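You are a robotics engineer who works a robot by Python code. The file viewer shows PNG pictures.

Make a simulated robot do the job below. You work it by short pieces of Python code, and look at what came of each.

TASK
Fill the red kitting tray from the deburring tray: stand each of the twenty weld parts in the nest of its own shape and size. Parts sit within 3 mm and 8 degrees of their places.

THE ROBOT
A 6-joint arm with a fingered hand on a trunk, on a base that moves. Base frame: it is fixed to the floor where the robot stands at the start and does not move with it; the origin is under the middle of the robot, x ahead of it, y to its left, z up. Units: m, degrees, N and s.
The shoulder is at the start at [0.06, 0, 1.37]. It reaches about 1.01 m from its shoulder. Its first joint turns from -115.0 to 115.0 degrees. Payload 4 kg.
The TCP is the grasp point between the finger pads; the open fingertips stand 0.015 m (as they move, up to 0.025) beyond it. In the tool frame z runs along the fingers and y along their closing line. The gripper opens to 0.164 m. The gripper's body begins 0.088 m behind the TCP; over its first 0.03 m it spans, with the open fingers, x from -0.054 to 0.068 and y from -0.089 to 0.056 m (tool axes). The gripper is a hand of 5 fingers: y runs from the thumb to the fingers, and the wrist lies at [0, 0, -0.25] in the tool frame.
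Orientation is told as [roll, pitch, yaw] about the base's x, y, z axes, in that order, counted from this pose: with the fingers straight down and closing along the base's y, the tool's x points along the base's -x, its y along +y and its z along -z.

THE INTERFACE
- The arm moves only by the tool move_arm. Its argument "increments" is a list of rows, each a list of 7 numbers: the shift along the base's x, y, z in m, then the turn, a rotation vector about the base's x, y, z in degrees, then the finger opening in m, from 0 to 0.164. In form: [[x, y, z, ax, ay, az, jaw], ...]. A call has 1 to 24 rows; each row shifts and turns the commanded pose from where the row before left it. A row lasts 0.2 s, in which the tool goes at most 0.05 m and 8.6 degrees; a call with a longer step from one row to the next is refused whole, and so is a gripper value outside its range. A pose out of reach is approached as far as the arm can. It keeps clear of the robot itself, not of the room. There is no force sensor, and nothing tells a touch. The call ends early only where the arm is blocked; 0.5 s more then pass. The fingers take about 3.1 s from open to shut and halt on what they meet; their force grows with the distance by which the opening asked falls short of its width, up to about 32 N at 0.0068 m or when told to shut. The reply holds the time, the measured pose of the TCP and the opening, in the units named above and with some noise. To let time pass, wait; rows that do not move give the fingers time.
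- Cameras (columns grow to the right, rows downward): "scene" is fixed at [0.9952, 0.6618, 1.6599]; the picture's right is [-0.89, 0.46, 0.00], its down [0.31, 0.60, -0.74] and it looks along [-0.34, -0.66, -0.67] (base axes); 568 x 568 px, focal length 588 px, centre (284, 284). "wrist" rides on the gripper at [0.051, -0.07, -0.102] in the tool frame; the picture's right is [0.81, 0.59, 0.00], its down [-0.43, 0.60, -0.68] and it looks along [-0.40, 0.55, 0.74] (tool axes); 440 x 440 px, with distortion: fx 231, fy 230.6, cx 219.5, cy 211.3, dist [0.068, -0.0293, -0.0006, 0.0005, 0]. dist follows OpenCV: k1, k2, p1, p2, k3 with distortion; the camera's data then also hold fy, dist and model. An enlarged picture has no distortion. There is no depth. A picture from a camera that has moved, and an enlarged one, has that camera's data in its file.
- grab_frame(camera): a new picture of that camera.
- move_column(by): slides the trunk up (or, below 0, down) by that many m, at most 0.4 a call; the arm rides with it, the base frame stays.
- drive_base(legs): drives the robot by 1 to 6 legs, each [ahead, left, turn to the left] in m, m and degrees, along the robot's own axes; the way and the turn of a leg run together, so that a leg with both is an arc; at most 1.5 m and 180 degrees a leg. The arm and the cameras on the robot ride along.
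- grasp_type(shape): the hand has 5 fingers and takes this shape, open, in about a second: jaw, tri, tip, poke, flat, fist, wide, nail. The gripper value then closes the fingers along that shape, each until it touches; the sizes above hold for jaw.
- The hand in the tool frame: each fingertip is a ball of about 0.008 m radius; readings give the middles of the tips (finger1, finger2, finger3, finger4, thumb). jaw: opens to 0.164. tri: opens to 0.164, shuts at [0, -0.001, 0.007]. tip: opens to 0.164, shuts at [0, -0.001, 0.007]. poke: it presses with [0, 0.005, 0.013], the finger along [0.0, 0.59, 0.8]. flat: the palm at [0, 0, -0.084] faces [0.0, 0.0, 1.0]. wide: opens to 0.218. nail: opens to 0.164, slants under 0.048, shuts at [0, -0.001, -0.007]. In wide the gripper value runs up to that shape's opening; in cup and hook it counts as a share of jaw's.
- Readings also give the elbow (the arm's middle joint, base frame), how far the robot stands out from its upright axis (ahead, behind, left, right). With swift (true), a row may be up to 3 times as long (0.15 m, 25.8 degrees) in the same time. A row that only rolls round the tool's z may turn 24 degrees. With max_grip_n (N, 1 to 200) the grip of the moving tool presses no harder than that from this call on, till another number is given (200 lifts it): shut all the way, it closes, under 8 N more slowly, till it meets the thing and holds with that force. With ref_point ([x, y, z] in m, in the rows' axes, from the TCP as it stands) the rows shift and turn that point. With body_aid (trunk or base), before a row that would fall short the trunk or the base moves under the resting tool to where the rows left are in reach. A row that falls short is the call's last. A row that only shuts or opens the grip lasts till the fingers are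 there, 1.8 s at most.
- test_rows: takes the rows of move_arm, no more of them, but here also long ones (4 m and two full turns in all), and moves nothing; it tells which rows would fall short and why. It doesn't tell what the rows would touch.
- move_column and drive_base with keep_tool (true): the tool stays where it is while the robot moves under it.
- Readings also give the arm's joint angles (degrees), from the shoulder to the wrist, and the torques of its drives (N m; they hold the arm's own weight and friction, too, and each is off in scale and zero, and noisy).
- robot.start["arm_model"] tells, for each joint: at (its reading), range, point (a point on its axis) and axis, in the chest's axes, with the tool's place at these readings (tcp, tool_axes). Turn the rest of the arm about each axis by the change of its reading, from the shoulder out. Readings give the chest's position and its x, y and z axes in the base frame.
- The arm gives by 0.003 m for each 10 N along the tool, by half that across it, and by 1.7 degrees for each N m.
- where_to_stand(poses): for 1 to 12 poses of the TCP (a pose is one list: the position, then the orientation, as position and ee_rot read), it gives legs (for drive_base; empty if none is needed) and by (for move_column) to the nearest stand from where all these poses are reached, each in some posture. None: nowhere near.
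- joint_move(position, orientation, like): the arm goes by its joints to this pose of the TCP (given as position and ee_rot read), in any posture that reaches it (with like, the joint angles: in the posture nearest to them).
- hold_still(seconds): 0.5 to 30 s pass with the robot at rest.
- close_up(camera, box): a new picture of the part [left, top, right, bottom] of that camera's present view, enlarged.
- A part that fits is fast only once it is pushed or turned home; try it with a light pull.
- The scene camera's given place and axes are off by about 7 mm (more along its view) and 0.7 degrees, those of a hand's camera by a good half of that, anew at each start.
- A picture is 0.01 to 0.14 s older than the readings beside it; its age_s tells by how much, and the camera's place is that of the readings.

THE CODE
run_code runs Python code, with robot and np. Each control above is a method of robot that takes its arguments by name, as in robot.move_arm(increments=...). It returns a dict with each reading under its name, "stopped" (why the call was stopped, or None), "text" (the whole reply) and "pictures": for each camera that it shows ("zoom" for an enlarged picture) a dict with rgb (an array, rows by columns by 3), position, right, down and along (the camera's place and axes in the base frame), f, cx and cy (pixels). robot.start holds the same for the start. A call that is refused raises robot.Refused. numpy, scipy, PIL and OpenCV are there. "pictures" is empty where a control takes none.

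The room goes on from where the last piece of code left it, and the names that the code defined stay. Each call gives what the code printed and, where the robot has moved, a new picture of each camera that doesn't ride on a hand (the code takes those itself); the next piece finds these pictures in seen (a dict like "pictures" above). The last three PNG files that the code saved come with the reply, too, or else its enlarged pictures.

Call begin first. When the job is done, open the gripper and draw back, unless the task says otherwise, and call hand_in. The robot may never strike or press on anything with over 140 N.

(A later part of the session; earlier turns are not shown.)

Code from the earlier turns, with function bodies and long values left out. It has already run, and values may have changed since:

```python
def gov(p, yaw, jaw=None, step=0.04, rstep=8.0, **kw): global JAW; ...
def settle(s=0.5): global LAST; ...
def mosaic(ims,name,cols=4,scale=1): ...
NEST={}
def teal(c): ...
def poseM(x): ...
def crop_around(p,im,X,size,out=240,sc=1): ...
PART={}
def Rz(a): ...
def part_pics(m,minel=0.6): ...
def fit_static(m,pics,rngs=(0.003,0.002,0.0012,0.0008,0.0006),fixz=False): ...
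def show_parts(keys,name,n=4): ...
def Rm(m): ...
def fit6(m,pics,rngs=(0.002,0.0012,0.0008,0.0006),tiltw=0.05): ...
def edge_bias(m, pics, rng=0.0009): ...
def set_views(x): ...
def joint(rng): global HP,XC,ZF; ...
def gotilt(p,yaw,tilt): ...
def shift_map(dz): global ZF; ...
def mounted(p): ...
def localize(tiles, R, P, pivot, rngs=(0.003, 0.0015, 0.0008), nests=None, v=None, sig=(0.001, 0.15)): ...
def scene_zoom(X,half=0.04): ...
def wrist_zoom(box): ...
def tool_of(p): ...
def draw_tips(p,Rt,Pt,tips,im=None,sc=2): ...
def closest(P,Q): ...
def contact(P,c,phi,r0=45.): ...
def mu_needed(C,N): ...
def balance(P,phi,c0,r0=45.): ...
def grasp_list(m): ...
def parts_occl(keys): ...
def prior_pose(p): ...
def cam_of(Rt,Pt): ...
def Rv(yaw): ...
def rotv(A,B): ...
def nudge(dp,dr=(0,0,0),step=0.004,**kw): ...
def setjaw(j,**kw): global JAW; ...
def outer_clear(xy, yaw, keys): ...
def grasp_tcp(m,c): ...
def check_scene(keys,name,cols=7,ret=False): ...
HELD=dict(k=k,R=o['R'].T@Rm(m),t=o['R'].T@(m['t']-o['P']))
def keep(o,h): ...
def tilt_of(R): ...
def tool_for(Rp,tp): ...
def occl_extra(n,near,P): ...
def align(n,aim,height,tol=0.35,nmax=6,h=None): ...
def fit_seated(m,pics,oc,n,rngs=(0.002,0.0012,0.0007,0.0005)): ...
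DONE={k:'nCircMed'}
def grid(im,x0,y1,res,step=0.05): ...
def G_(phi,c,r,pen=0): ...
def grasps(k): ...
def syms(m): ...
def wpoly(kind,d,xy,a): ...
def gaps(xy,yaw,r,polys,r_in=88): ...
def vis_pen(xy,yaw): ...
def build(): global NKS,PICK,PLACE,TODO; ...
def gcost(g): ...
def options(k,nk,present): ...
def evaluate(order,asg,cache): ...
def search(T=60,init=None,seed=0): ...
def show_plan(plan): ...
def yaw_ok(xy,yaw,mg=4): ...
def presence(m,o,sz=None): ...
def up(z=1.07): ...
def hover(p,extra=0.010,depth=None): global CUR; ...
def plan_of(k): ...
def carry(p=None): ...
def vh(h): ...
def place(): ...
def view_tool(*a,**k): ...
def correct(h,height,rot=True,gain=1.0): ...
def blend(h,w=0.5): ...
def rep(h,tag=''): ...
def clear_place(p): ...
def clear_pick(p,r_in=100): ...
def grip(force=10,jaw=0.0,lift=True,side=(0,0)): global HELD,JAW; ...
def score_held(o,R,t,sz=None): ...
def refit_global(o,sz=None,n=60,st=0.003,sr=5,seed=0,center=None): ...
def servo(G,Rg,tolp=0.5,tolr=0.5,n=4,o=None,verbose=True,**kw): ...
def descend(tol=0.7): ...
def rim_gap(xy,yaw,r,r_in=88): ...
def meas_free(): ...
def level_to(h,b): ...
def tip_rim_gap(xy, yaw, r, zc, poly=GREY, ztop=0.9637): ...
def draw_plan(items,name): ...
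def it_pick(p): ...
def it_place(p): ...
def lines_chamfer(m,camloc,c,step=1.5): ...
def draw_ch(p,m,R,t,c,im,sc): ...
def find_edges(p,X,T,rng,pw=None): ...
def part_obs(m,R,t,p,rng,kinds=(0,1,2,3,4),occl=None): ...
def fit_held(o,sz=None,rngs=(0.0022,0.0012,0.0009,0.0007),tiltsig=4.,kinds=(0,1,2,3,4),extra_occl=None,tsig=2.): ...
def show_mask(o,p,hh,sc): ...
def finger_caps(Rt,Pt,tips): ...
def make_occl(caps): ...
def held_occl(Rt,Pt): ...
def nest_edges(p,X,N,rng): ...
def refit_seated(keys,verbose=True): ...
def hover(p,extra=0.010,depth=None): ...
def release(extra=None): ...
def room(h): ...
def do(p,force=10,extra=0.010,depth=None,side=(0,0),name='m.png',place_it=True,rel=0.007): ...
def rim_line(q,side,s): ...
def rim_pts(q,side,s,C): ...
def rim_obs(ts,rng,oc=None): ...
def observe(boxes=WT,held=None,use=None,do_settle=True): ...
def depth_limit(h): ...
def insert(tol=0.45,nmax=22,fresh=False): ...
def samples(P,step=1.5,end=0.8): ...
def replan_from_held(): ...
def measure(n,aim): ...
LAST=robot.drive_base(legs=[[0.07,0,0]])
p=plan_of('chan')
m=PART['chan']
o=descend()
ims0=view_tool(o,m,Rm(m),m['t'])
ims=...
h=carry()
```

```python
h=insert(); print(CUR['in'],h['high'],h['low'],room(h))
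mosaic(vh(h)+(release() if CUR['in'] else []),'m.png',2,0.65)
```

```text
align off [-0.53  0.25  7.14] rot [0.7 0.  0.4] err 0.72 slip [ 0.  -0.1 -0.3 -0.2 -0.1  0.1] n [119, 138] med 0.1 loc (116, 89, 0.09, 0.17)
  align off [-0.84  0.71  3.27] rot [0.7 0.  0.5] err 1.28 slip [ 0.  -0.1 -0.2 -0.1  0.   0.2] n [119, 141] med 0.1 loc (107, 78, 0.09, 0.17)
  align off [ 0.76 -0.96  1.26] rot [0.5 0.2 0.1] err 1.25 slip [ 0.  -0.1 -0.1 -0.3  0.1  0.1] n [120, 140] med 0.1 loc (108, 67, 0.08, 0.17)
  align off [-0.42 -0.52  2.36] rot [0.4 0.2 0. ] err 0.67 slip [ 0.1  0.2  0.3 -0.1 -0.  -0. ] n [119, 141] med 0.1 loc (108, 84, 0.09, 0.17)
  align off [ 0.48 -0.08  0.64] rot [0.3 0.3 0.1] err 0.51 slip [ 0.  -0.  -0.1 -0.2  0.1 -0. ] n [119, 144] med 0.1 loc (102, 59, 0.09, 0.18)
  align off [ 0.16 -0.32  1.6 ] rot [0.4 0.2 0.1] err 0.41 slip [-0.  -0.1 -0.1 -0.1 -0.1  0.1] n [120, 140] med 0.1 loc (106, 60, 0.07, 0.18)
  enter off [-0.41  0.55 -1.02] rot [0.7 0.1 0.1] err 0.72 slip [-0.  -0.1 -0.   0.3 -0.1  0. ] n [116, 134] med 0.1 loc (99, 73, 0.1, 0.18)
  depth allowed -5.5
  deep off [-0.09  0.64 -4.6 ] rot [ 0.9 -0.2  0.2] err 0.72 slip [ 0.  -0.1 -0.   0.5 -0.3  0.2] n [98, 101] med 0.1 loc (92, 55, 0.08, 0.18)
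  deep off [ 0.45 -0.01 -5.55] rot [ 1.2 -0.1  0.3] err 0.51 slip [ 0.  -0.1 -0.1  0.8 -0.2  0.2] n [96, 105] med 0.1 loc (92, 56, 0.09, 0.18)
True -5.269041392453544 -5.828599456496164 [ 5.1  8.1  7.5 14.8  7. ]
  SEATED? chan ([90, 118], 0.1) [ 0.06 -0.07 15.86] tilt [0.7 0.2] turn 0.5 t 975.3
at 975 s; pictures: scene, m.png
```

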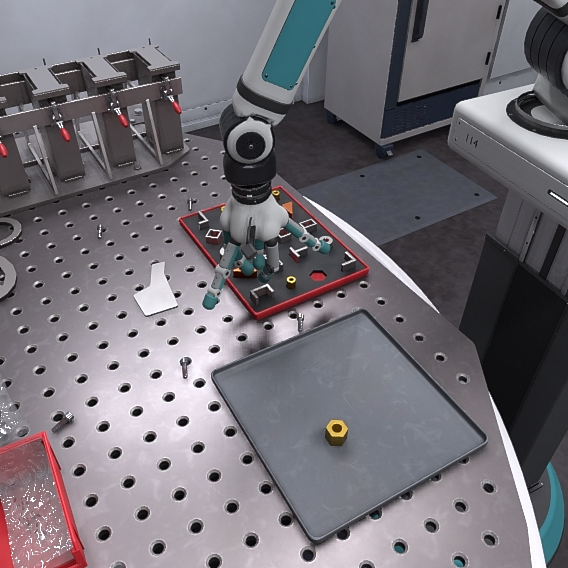

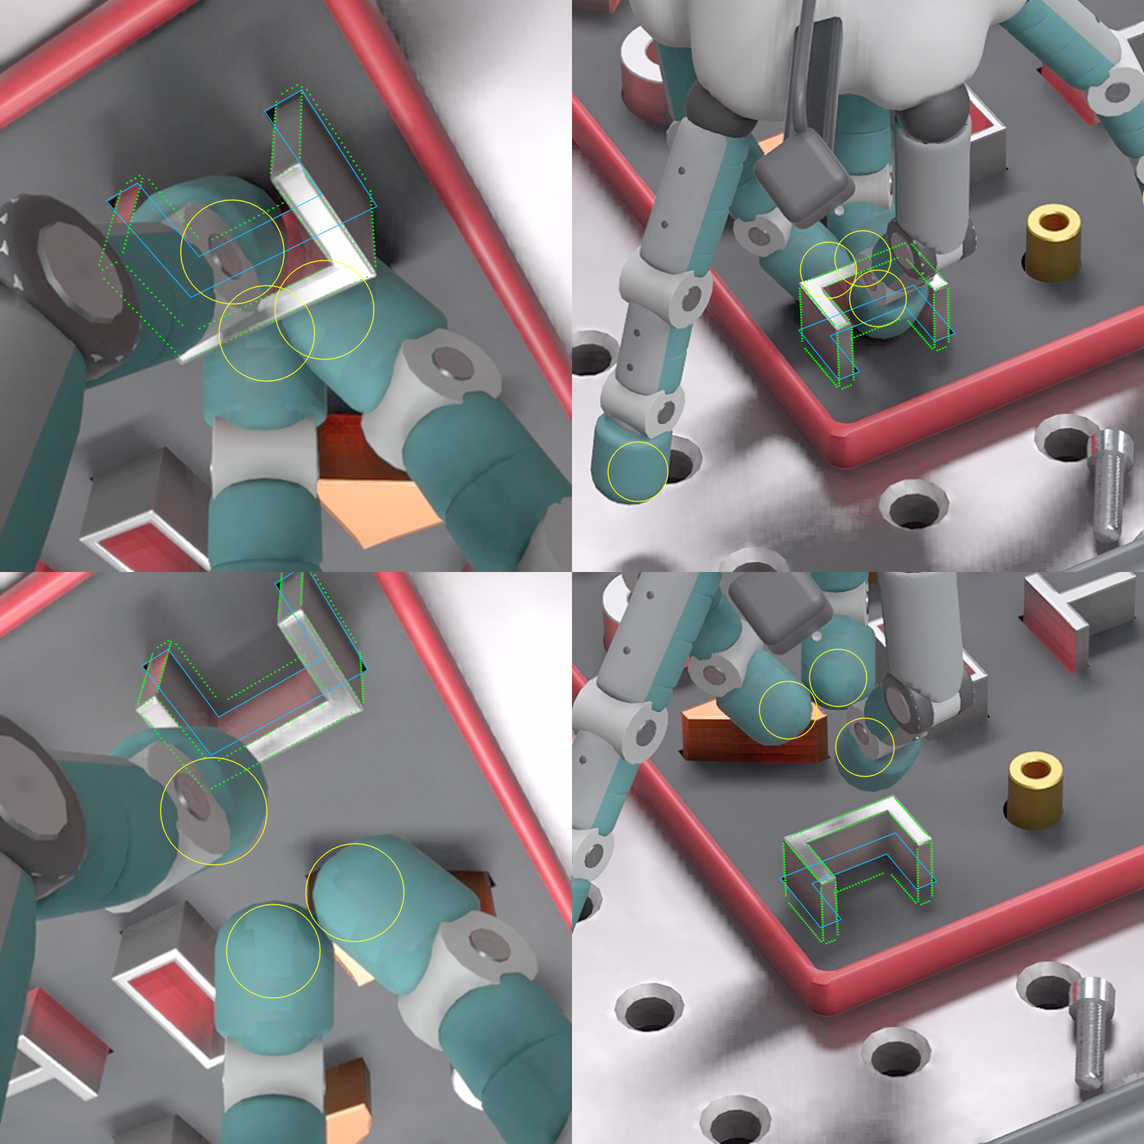

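```python
p=dict(plan_of('hexBig')); m=PART['hexBig']; print(p,m['t'],m['a'],m['d'],NEST[p['nk']]['d'])
m['a']-=180; p['yaw']-=180
print(clear_pick(p),clear_place(p))
for dy in range(-180,181,60):
    q=dict(p,aim=p['aim']+dy,yaw2=p['yaw2']+dy); print(round(q['yaw2']),clear_place(q),yaw_ok(NEST[p['nk']]['xy'],q['yaw2']))
print(do(p,force=10,place_it=False,rel=0.005))
```

```text
{'k': 'hexBig', 'nk': 'nHexBig', 'g': {'phi': 30, 'c': array([ 0.4995, -0.8652]), 'r': np.float64(22.3), 'pen': 0}, 'yaw': np.float64(60.55608895164207), 'aim': np.float64(154.1878458488667), 'yaw2': np.float64(-175.8121541511333), 'gap': (99.0, 5.7)} [0.7124 0.2851 0.9777] 30.556088951642053 [27.] [28.4992]
(np.int64(99), 'brassB') (np.float64(6.9), 'L2')
-356 (np.float64(5.1), 'triA') 4.1878458488666865
-296 (np.float64(-0.2), 'sqA') None
-236 (np.float64(-11.4), 'rectBig') -235.8121541511333
-176 (np.float64(6.9), 'L2') -175.8121541511333
-116 (np.float64(-13.7), 'tubeMed') -115.81215415113331
-56 (np.float64(-0.3), 'T') -55.81215415113331
4 (np.float64(5.1), 'triA') 4.1878458488666865
== hexBig nHexBig gaps (np.int64(99), 'brassB') (np.float64(6.9), 'L2')
hover hexBig [ 0.65  0.59  0.09  0.   -0.    0.  ] (103, 0, 0.09, 0.48) [(84, 90, 90)] [-20.0, 42.1, 0.0, 111.8, -0.2, 25.8, 50.0]
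  seat chan [0.13 0.29] 0.4 138 0.06
  above [ -0.2   0.7 -12.9] (106, 0, 0.2, 0.47)
  servo [-0.87  0.11 -0.32] [0.05 0.26 0.15] (106, 0, 0.16, 0.42)
  servo [-0.2   0.37 -0.31] [0.14 0.3  0.12] (106, 0, 0.14, 0.42)
  at part [(86, 90, 90)]
  gripped 0.0253 [[0.106, -0.0338, -0.0035], [0.0125, 0.017, 0.006], [-0.0123, 0.0163, 0.0056], [-0.1011, -0.0331, -0.0005], [0.0001, -0.0187, 0.0066]]
  held 0.0253 [[0.0907, -0.0289, 0.0044], [0.0125, 0.017, 0.006], [-0.0123, 0.0163, 0.0056], [-0.0995, -0.032, 0.0004], [0.0001, -0.0187, 0.0066]] 
   slip [ 1.1 -0.9 -0.1  0.8 -0.3 -1.3] sd [0.1 0.2 0.3 0.4 0.4 0.6] [[54, 36, 17, 24, 14]] 0.1
  in hand 115 [-0.2  1.4 -0.1] [0.3 0.8 1.7] 0.09
True
at 990 s; pictures: scene, m.png
```

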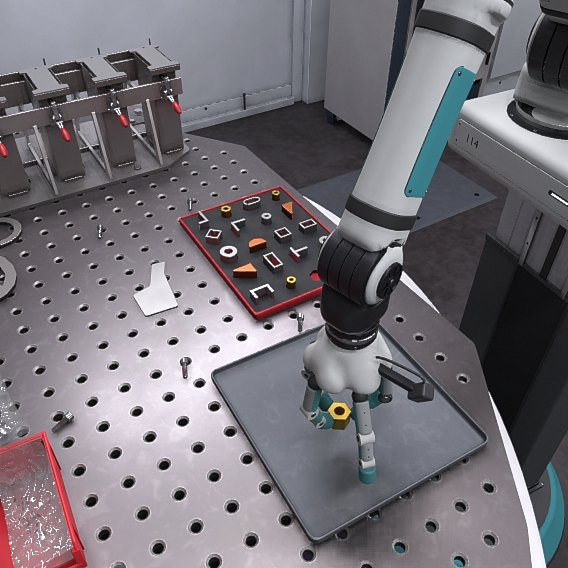

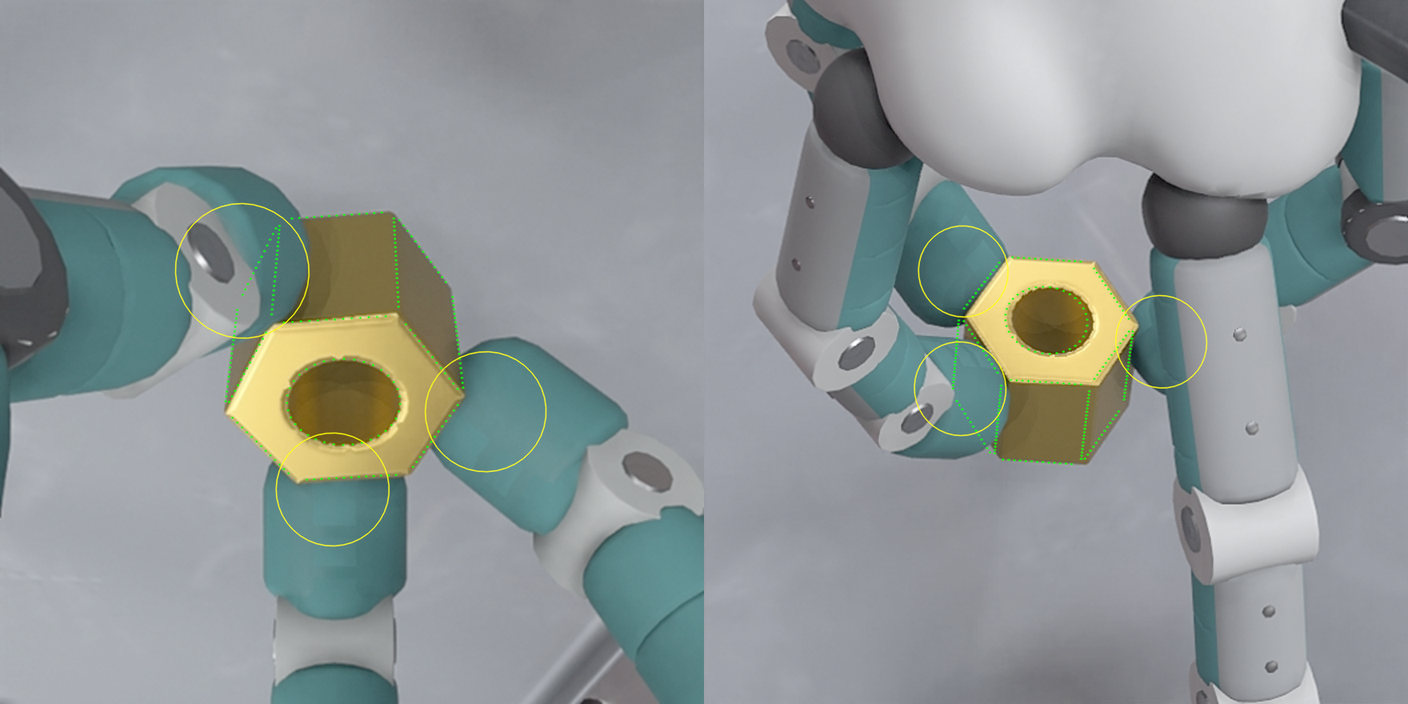

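```python
keep(CUR['o'],CUR['h']); CUR['keep']=False; replan_from_held()
if clear_place(CUR)[0]>2.5: mosaic(place(),'m.png',2,0.65)
```

```text
yaw2 -174.3 gap (np.float64(6.4), 'L2')
  over off [ 0.96 -1.01 14.14] rot [ 1.2 -0.3 -0.2] err 1.45 slip [ 0.3 -0.  -0.   0.3  0.6 -0.2] n [144, 134] med 0.1 loc (162, 70, 0.09, 0.16)
  align off [-0.91  0.52  2.95] rot [ 0.4 -0.2 -0.1] err 1.08 slip [-0.  -0.1 -0.2  0.2 -0.   0.1] n [143, 137] med 0.1 loc (108, 58, 0.1, 0.19)
  align off [-0.04  0.19  1.61] rot [-0.1 -0.  -0. ] err 0.20 slip [-0.1 -0.  -0.  -0.3  0.1  0.1] n [144, 136] med 0.13 loc (112, 36, 0.1, 0.19)
  enter off [ 0.46 -0.86 -1.51] rot [-0.5  0.3 -0.2] err 1.04 slip [-0.1 -0.2 -0.2 -0.5  0.4 -0.1] n [127, 118] med 0.14 loc (100, 32, 0.1, 0.21)
  depth allowed -4.5
  deep off [ 0.17  0.19 -4.94] rot [-0.2 -0.1 -0.5] err 0.39 slip [-0.   0.1  0.1 -0.2  0.  -0.4] n [124, 113] med 0.15 loc (85, 28, 0.1, 0.25)
  SEATED? hexBig ([91, 110], 0.09) [ 0.44  0.41 15.89] tilt [ 0.4 -0.3] turn -0.1 t 1006.1
at 1006 s; pictures: scene, m.png
```

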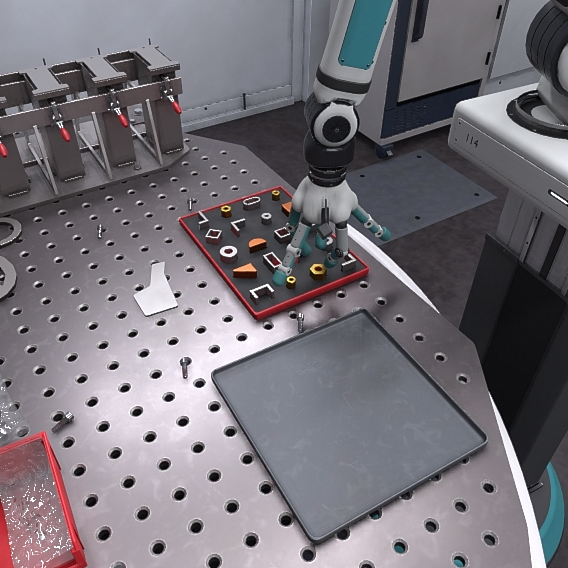

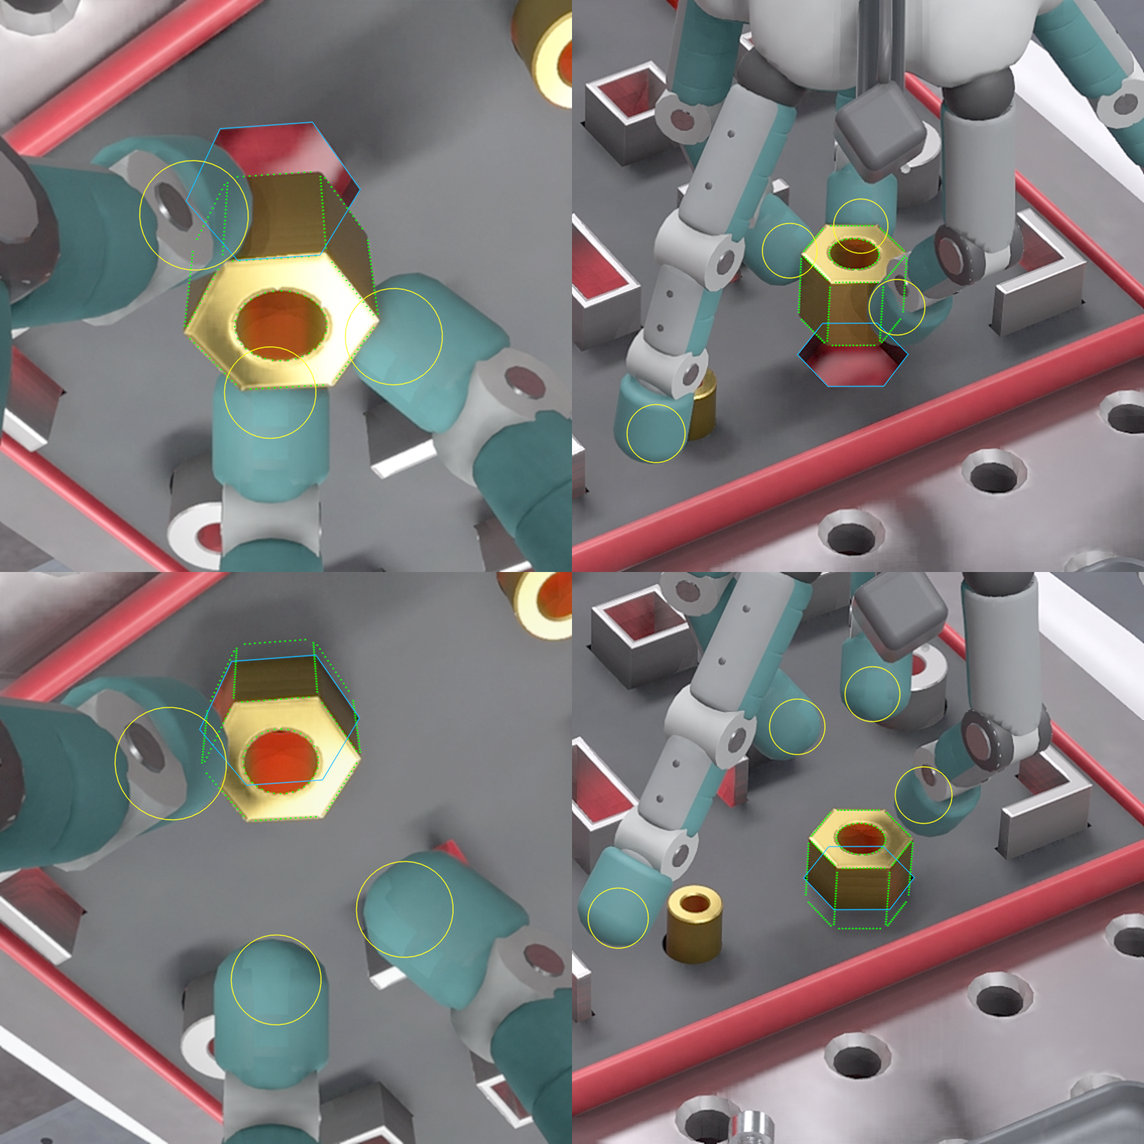

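```python
up(); gov([0.62,0.05,1.14],-176,step=0.03); setjaw(0.164); gov([0.66,0.26,1.18],-176,step=0.03); settle()
refit_seated(list(DONE))
for k,nk in DONE.items(): print(k,PART[k]['kind'],PART[k]['d'],'->',nk,NEST[nk]['kind'],np.round(NEST[nk]['d'],1))
print(len(DONE),len(set(DONE.values())),len(NEST))
check_scene(list(DONE),'c.png',5)
```

```text
  seat tubeSmall [ 0.17 -0.03]  93 0.05
  seat L1 [-0.41 -0.1 ] -1.2 111 0.06
  seat hexSmall [ 0.27 -0.58] -2.3 104 0.1
  seat Luneq [ 0.54 -0.35] 0.5 111 0.08
  seat sqB [0.36 0.21] -0.4 134 0.07
  seat tubeBig [ 0.14 -0.15]  93 0.05
  seat sqA [-0.3   0.61] 0.4 134 0.06
  seat oval [-0.53  0.56] -0.4 108 0.08
  seat halfround [0.88 0.44] -0.4 76 0.05
  seat L2 [0.24 0.19] -0.5 38 0.05
  seat triA [-0.12  0.71] 0.7 93 0.08
  seat brassB [-0.5   0.29]  92 0.06
  seat T [-0.79  0.04] 0.4 60 0.1
  seat brassA [-0.19 -0.48]  93 0.09
  seat triB [0.52 0.2 ] 1.2 94 0.06
  seat rectSmall [0.71 0.68] -0.2 134 0.05
  seat rectBig [-0.39  0.11] 0.1 162 0.08
  seat chan [0.14 0.29] 0.4 138 0.05
  seat hexBig [0.87 0.75] -1.9 72 0.1
tubeMed circ [26.] -> nCircMed circ [27.6]
tubeSmall circ [20.] -> nCircSmall circ [21.6]
L1 L [30. 30.  5.] -> nL2 L [31.7 31.5  6.5]
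hexSmall hex [19.] -> nHexSmall hex [20.7]
Luneq L [40. 20.  5.] -> nLuneq L [41.7 21.7  6.6]
sqB rect [25. 25.] -> nSqB rect [26.7 26.6]
tubeBig circ [32.] -> nCircBig circ [33.7]
sqA rect [25. 25.] -> nSqA rect [26.7 26.6]
oval oval [38. 20.] -> nOval oval [39.7 21.7]
halfround half [36. 18.] -> nHalf half [37.8 19.6]
L2 L [30. 30.  5.] -> nL1 L [31.6 31.5  6.5]
triA tri [36. 24.  4.  4.] -> nTriA tri [37.8 25.6  5.2  5.1]
brassB circ [16.] -> nCircA circ [17.6]
T T [30. 30.  5.] -> nT T [31.6 31.6  6.6]
brassA circ [16.] -> nCircB circ [17.6]
triB tri [36. 24.  4.  4.] -> nTriB tri [37.6 25.6  5.3  4.9]
rectSmall rect [30. 20.] -> nRectSmall rect [31.6 21.7]
rectBig rect [40. 20.] -> nRectBig rect [41.7 21.6]
chan U [36. 22.  5.] -> nChan U [37.6 23.6  6.6]
hexBig hex [27.] -> nHexBig hex [28.5]
20 20 20
at 1014 s; pictures: scene, c.png
```

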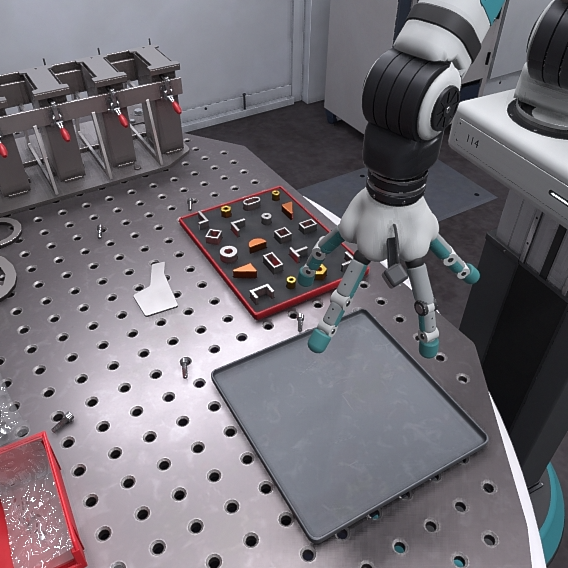

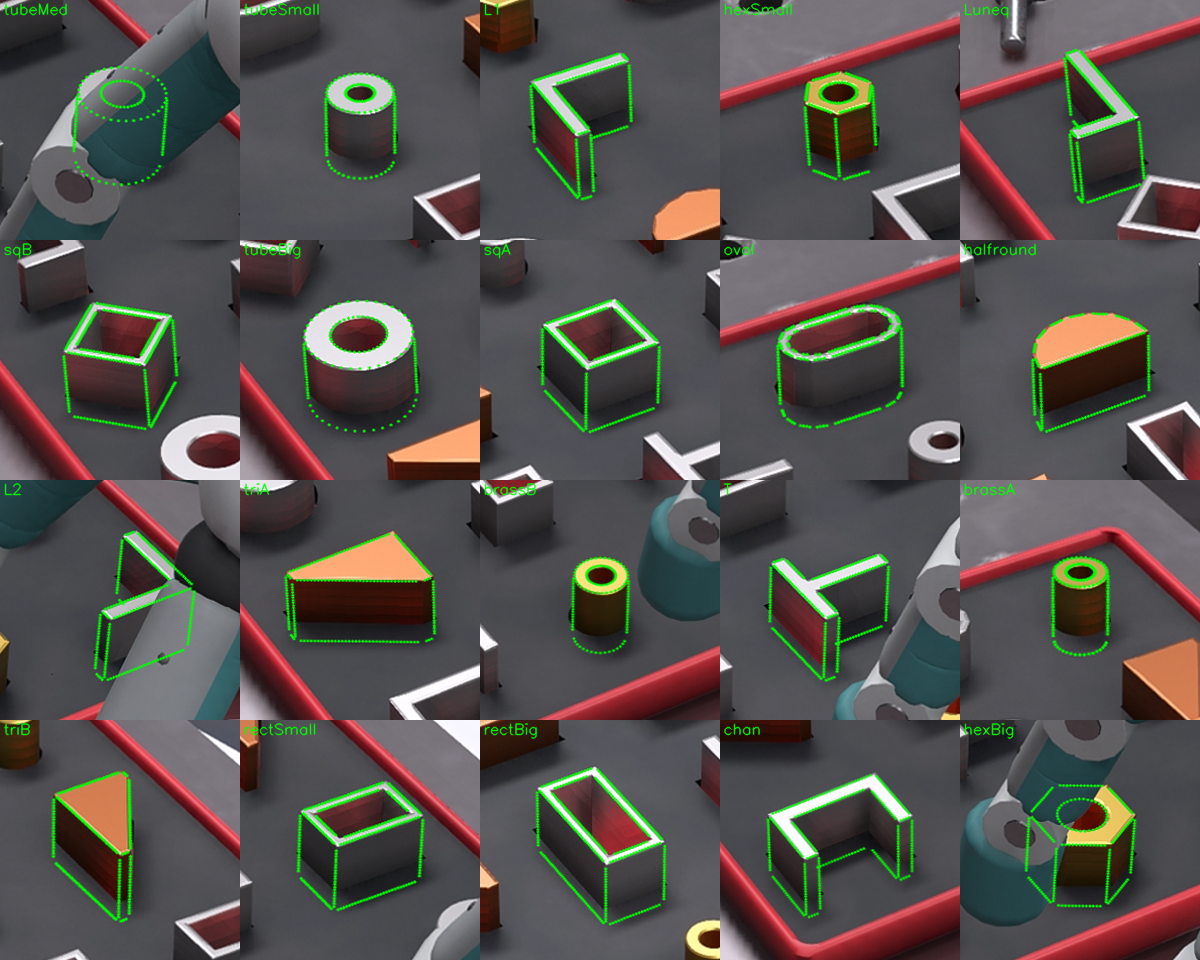

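```python
r=gov([0.58,0.42,1.20],-150,step=0.03); settle(); print(LAST['position'],LAST['width'],LAST['stopped'])
refit_seated(['tubeMed','L2','T','hexBig'])
from PIL import Image
a=robot.start['pictures']['scene']['rgb']; b=robot.grab_frame(camera='scene')['pictures']['scene']['rgb']
Image.fromarray(np.hstack([a,b])).resize((1704,852),Image.LANCZOS).save('cmp.png')
z=robot.close_up(camera='scene',box=[172,150,376,354])['pictures']['zoom']['rgb']; Image.fromarray(z).resize((1136,1136),Image.LANCZOS).save('tray.png')
```

```text
[0.5798, 0.4199, 1.2011] 0.1635 None
  seat tubeMed [0.27 0.27]  93 0.05
  seat L2 [0.09 0.02] -0.5 109 0.1
  seat T [-0.78  0.05] 0.4 109 0.06
  seat hexBig [0.64 0.68] -0.6 125 0.06
at 1017 s; pictures: scene, cmp.png, tray.png
```

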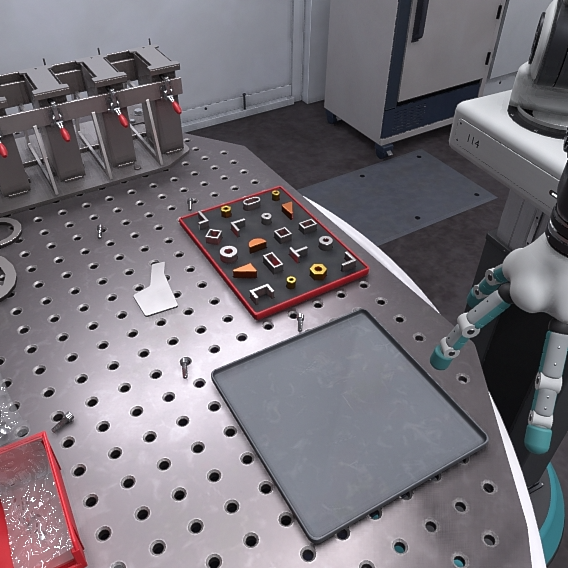

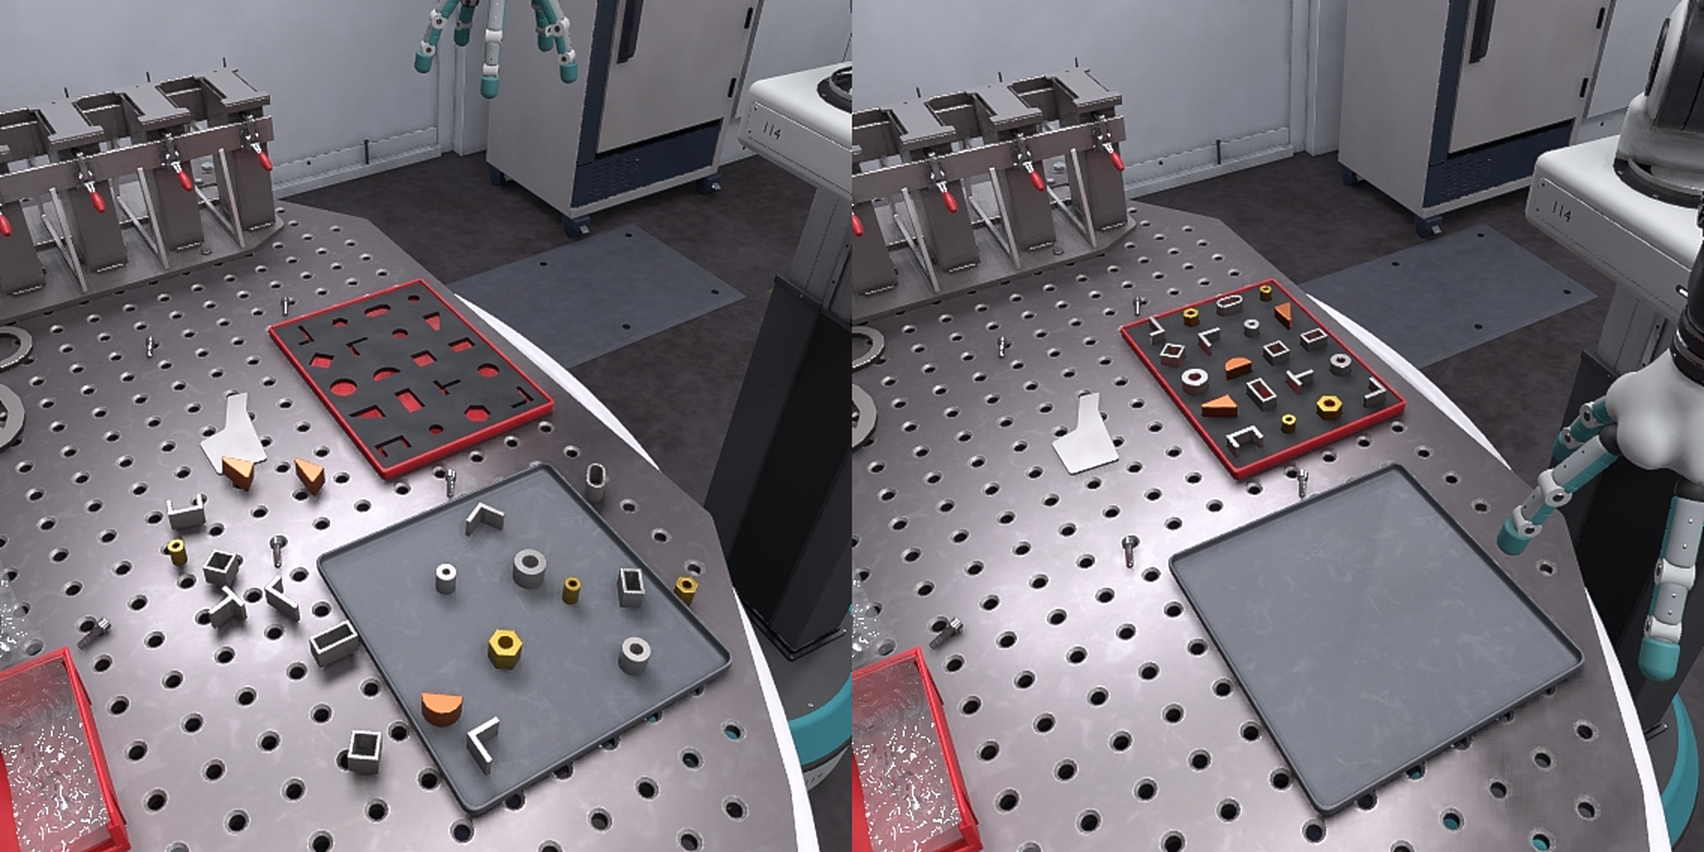

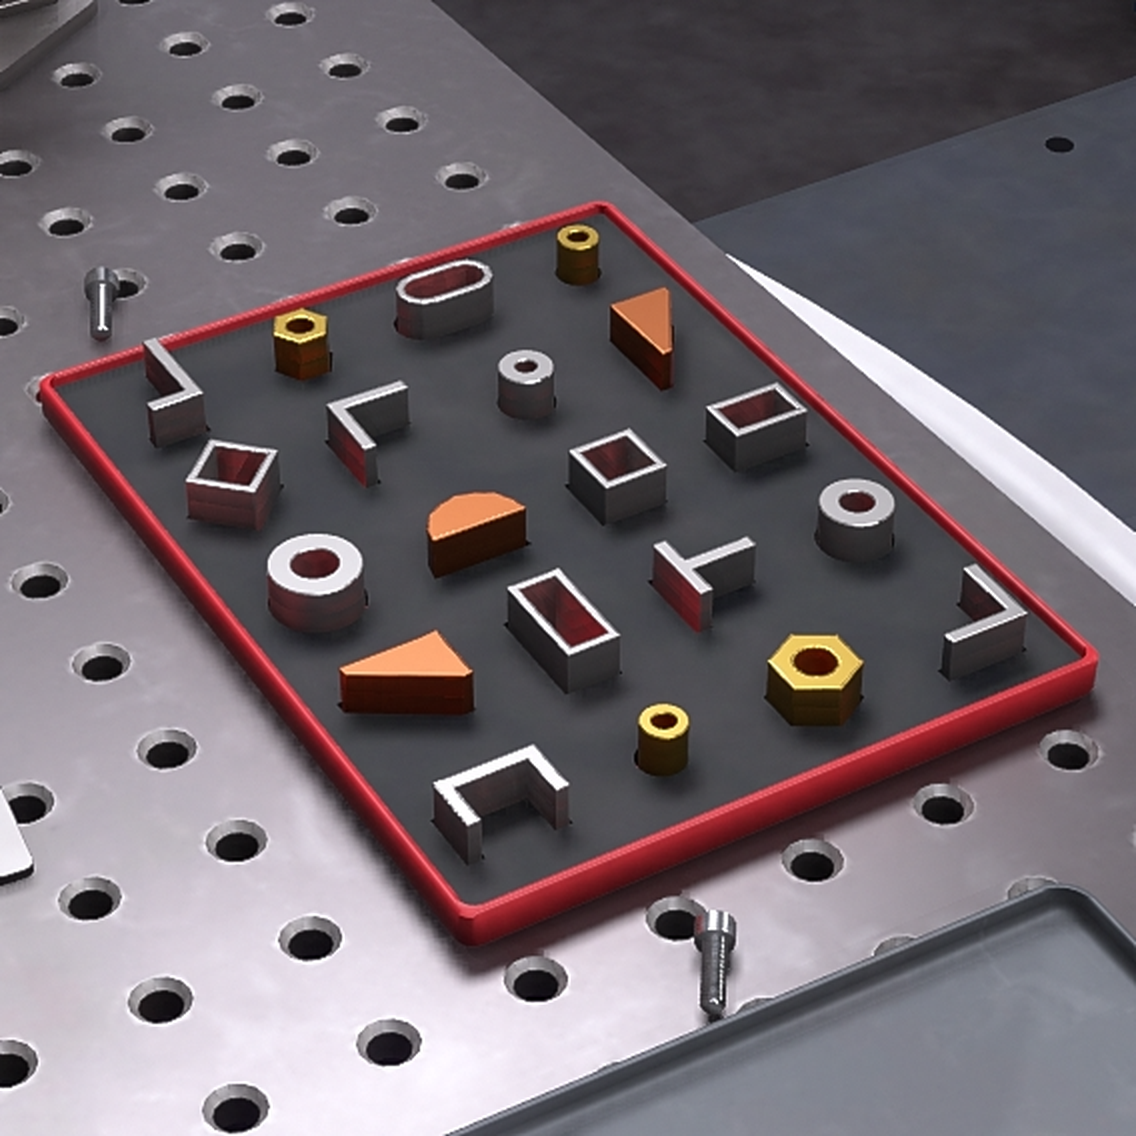

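Request:
hand_in()

```text
Handed in.
```

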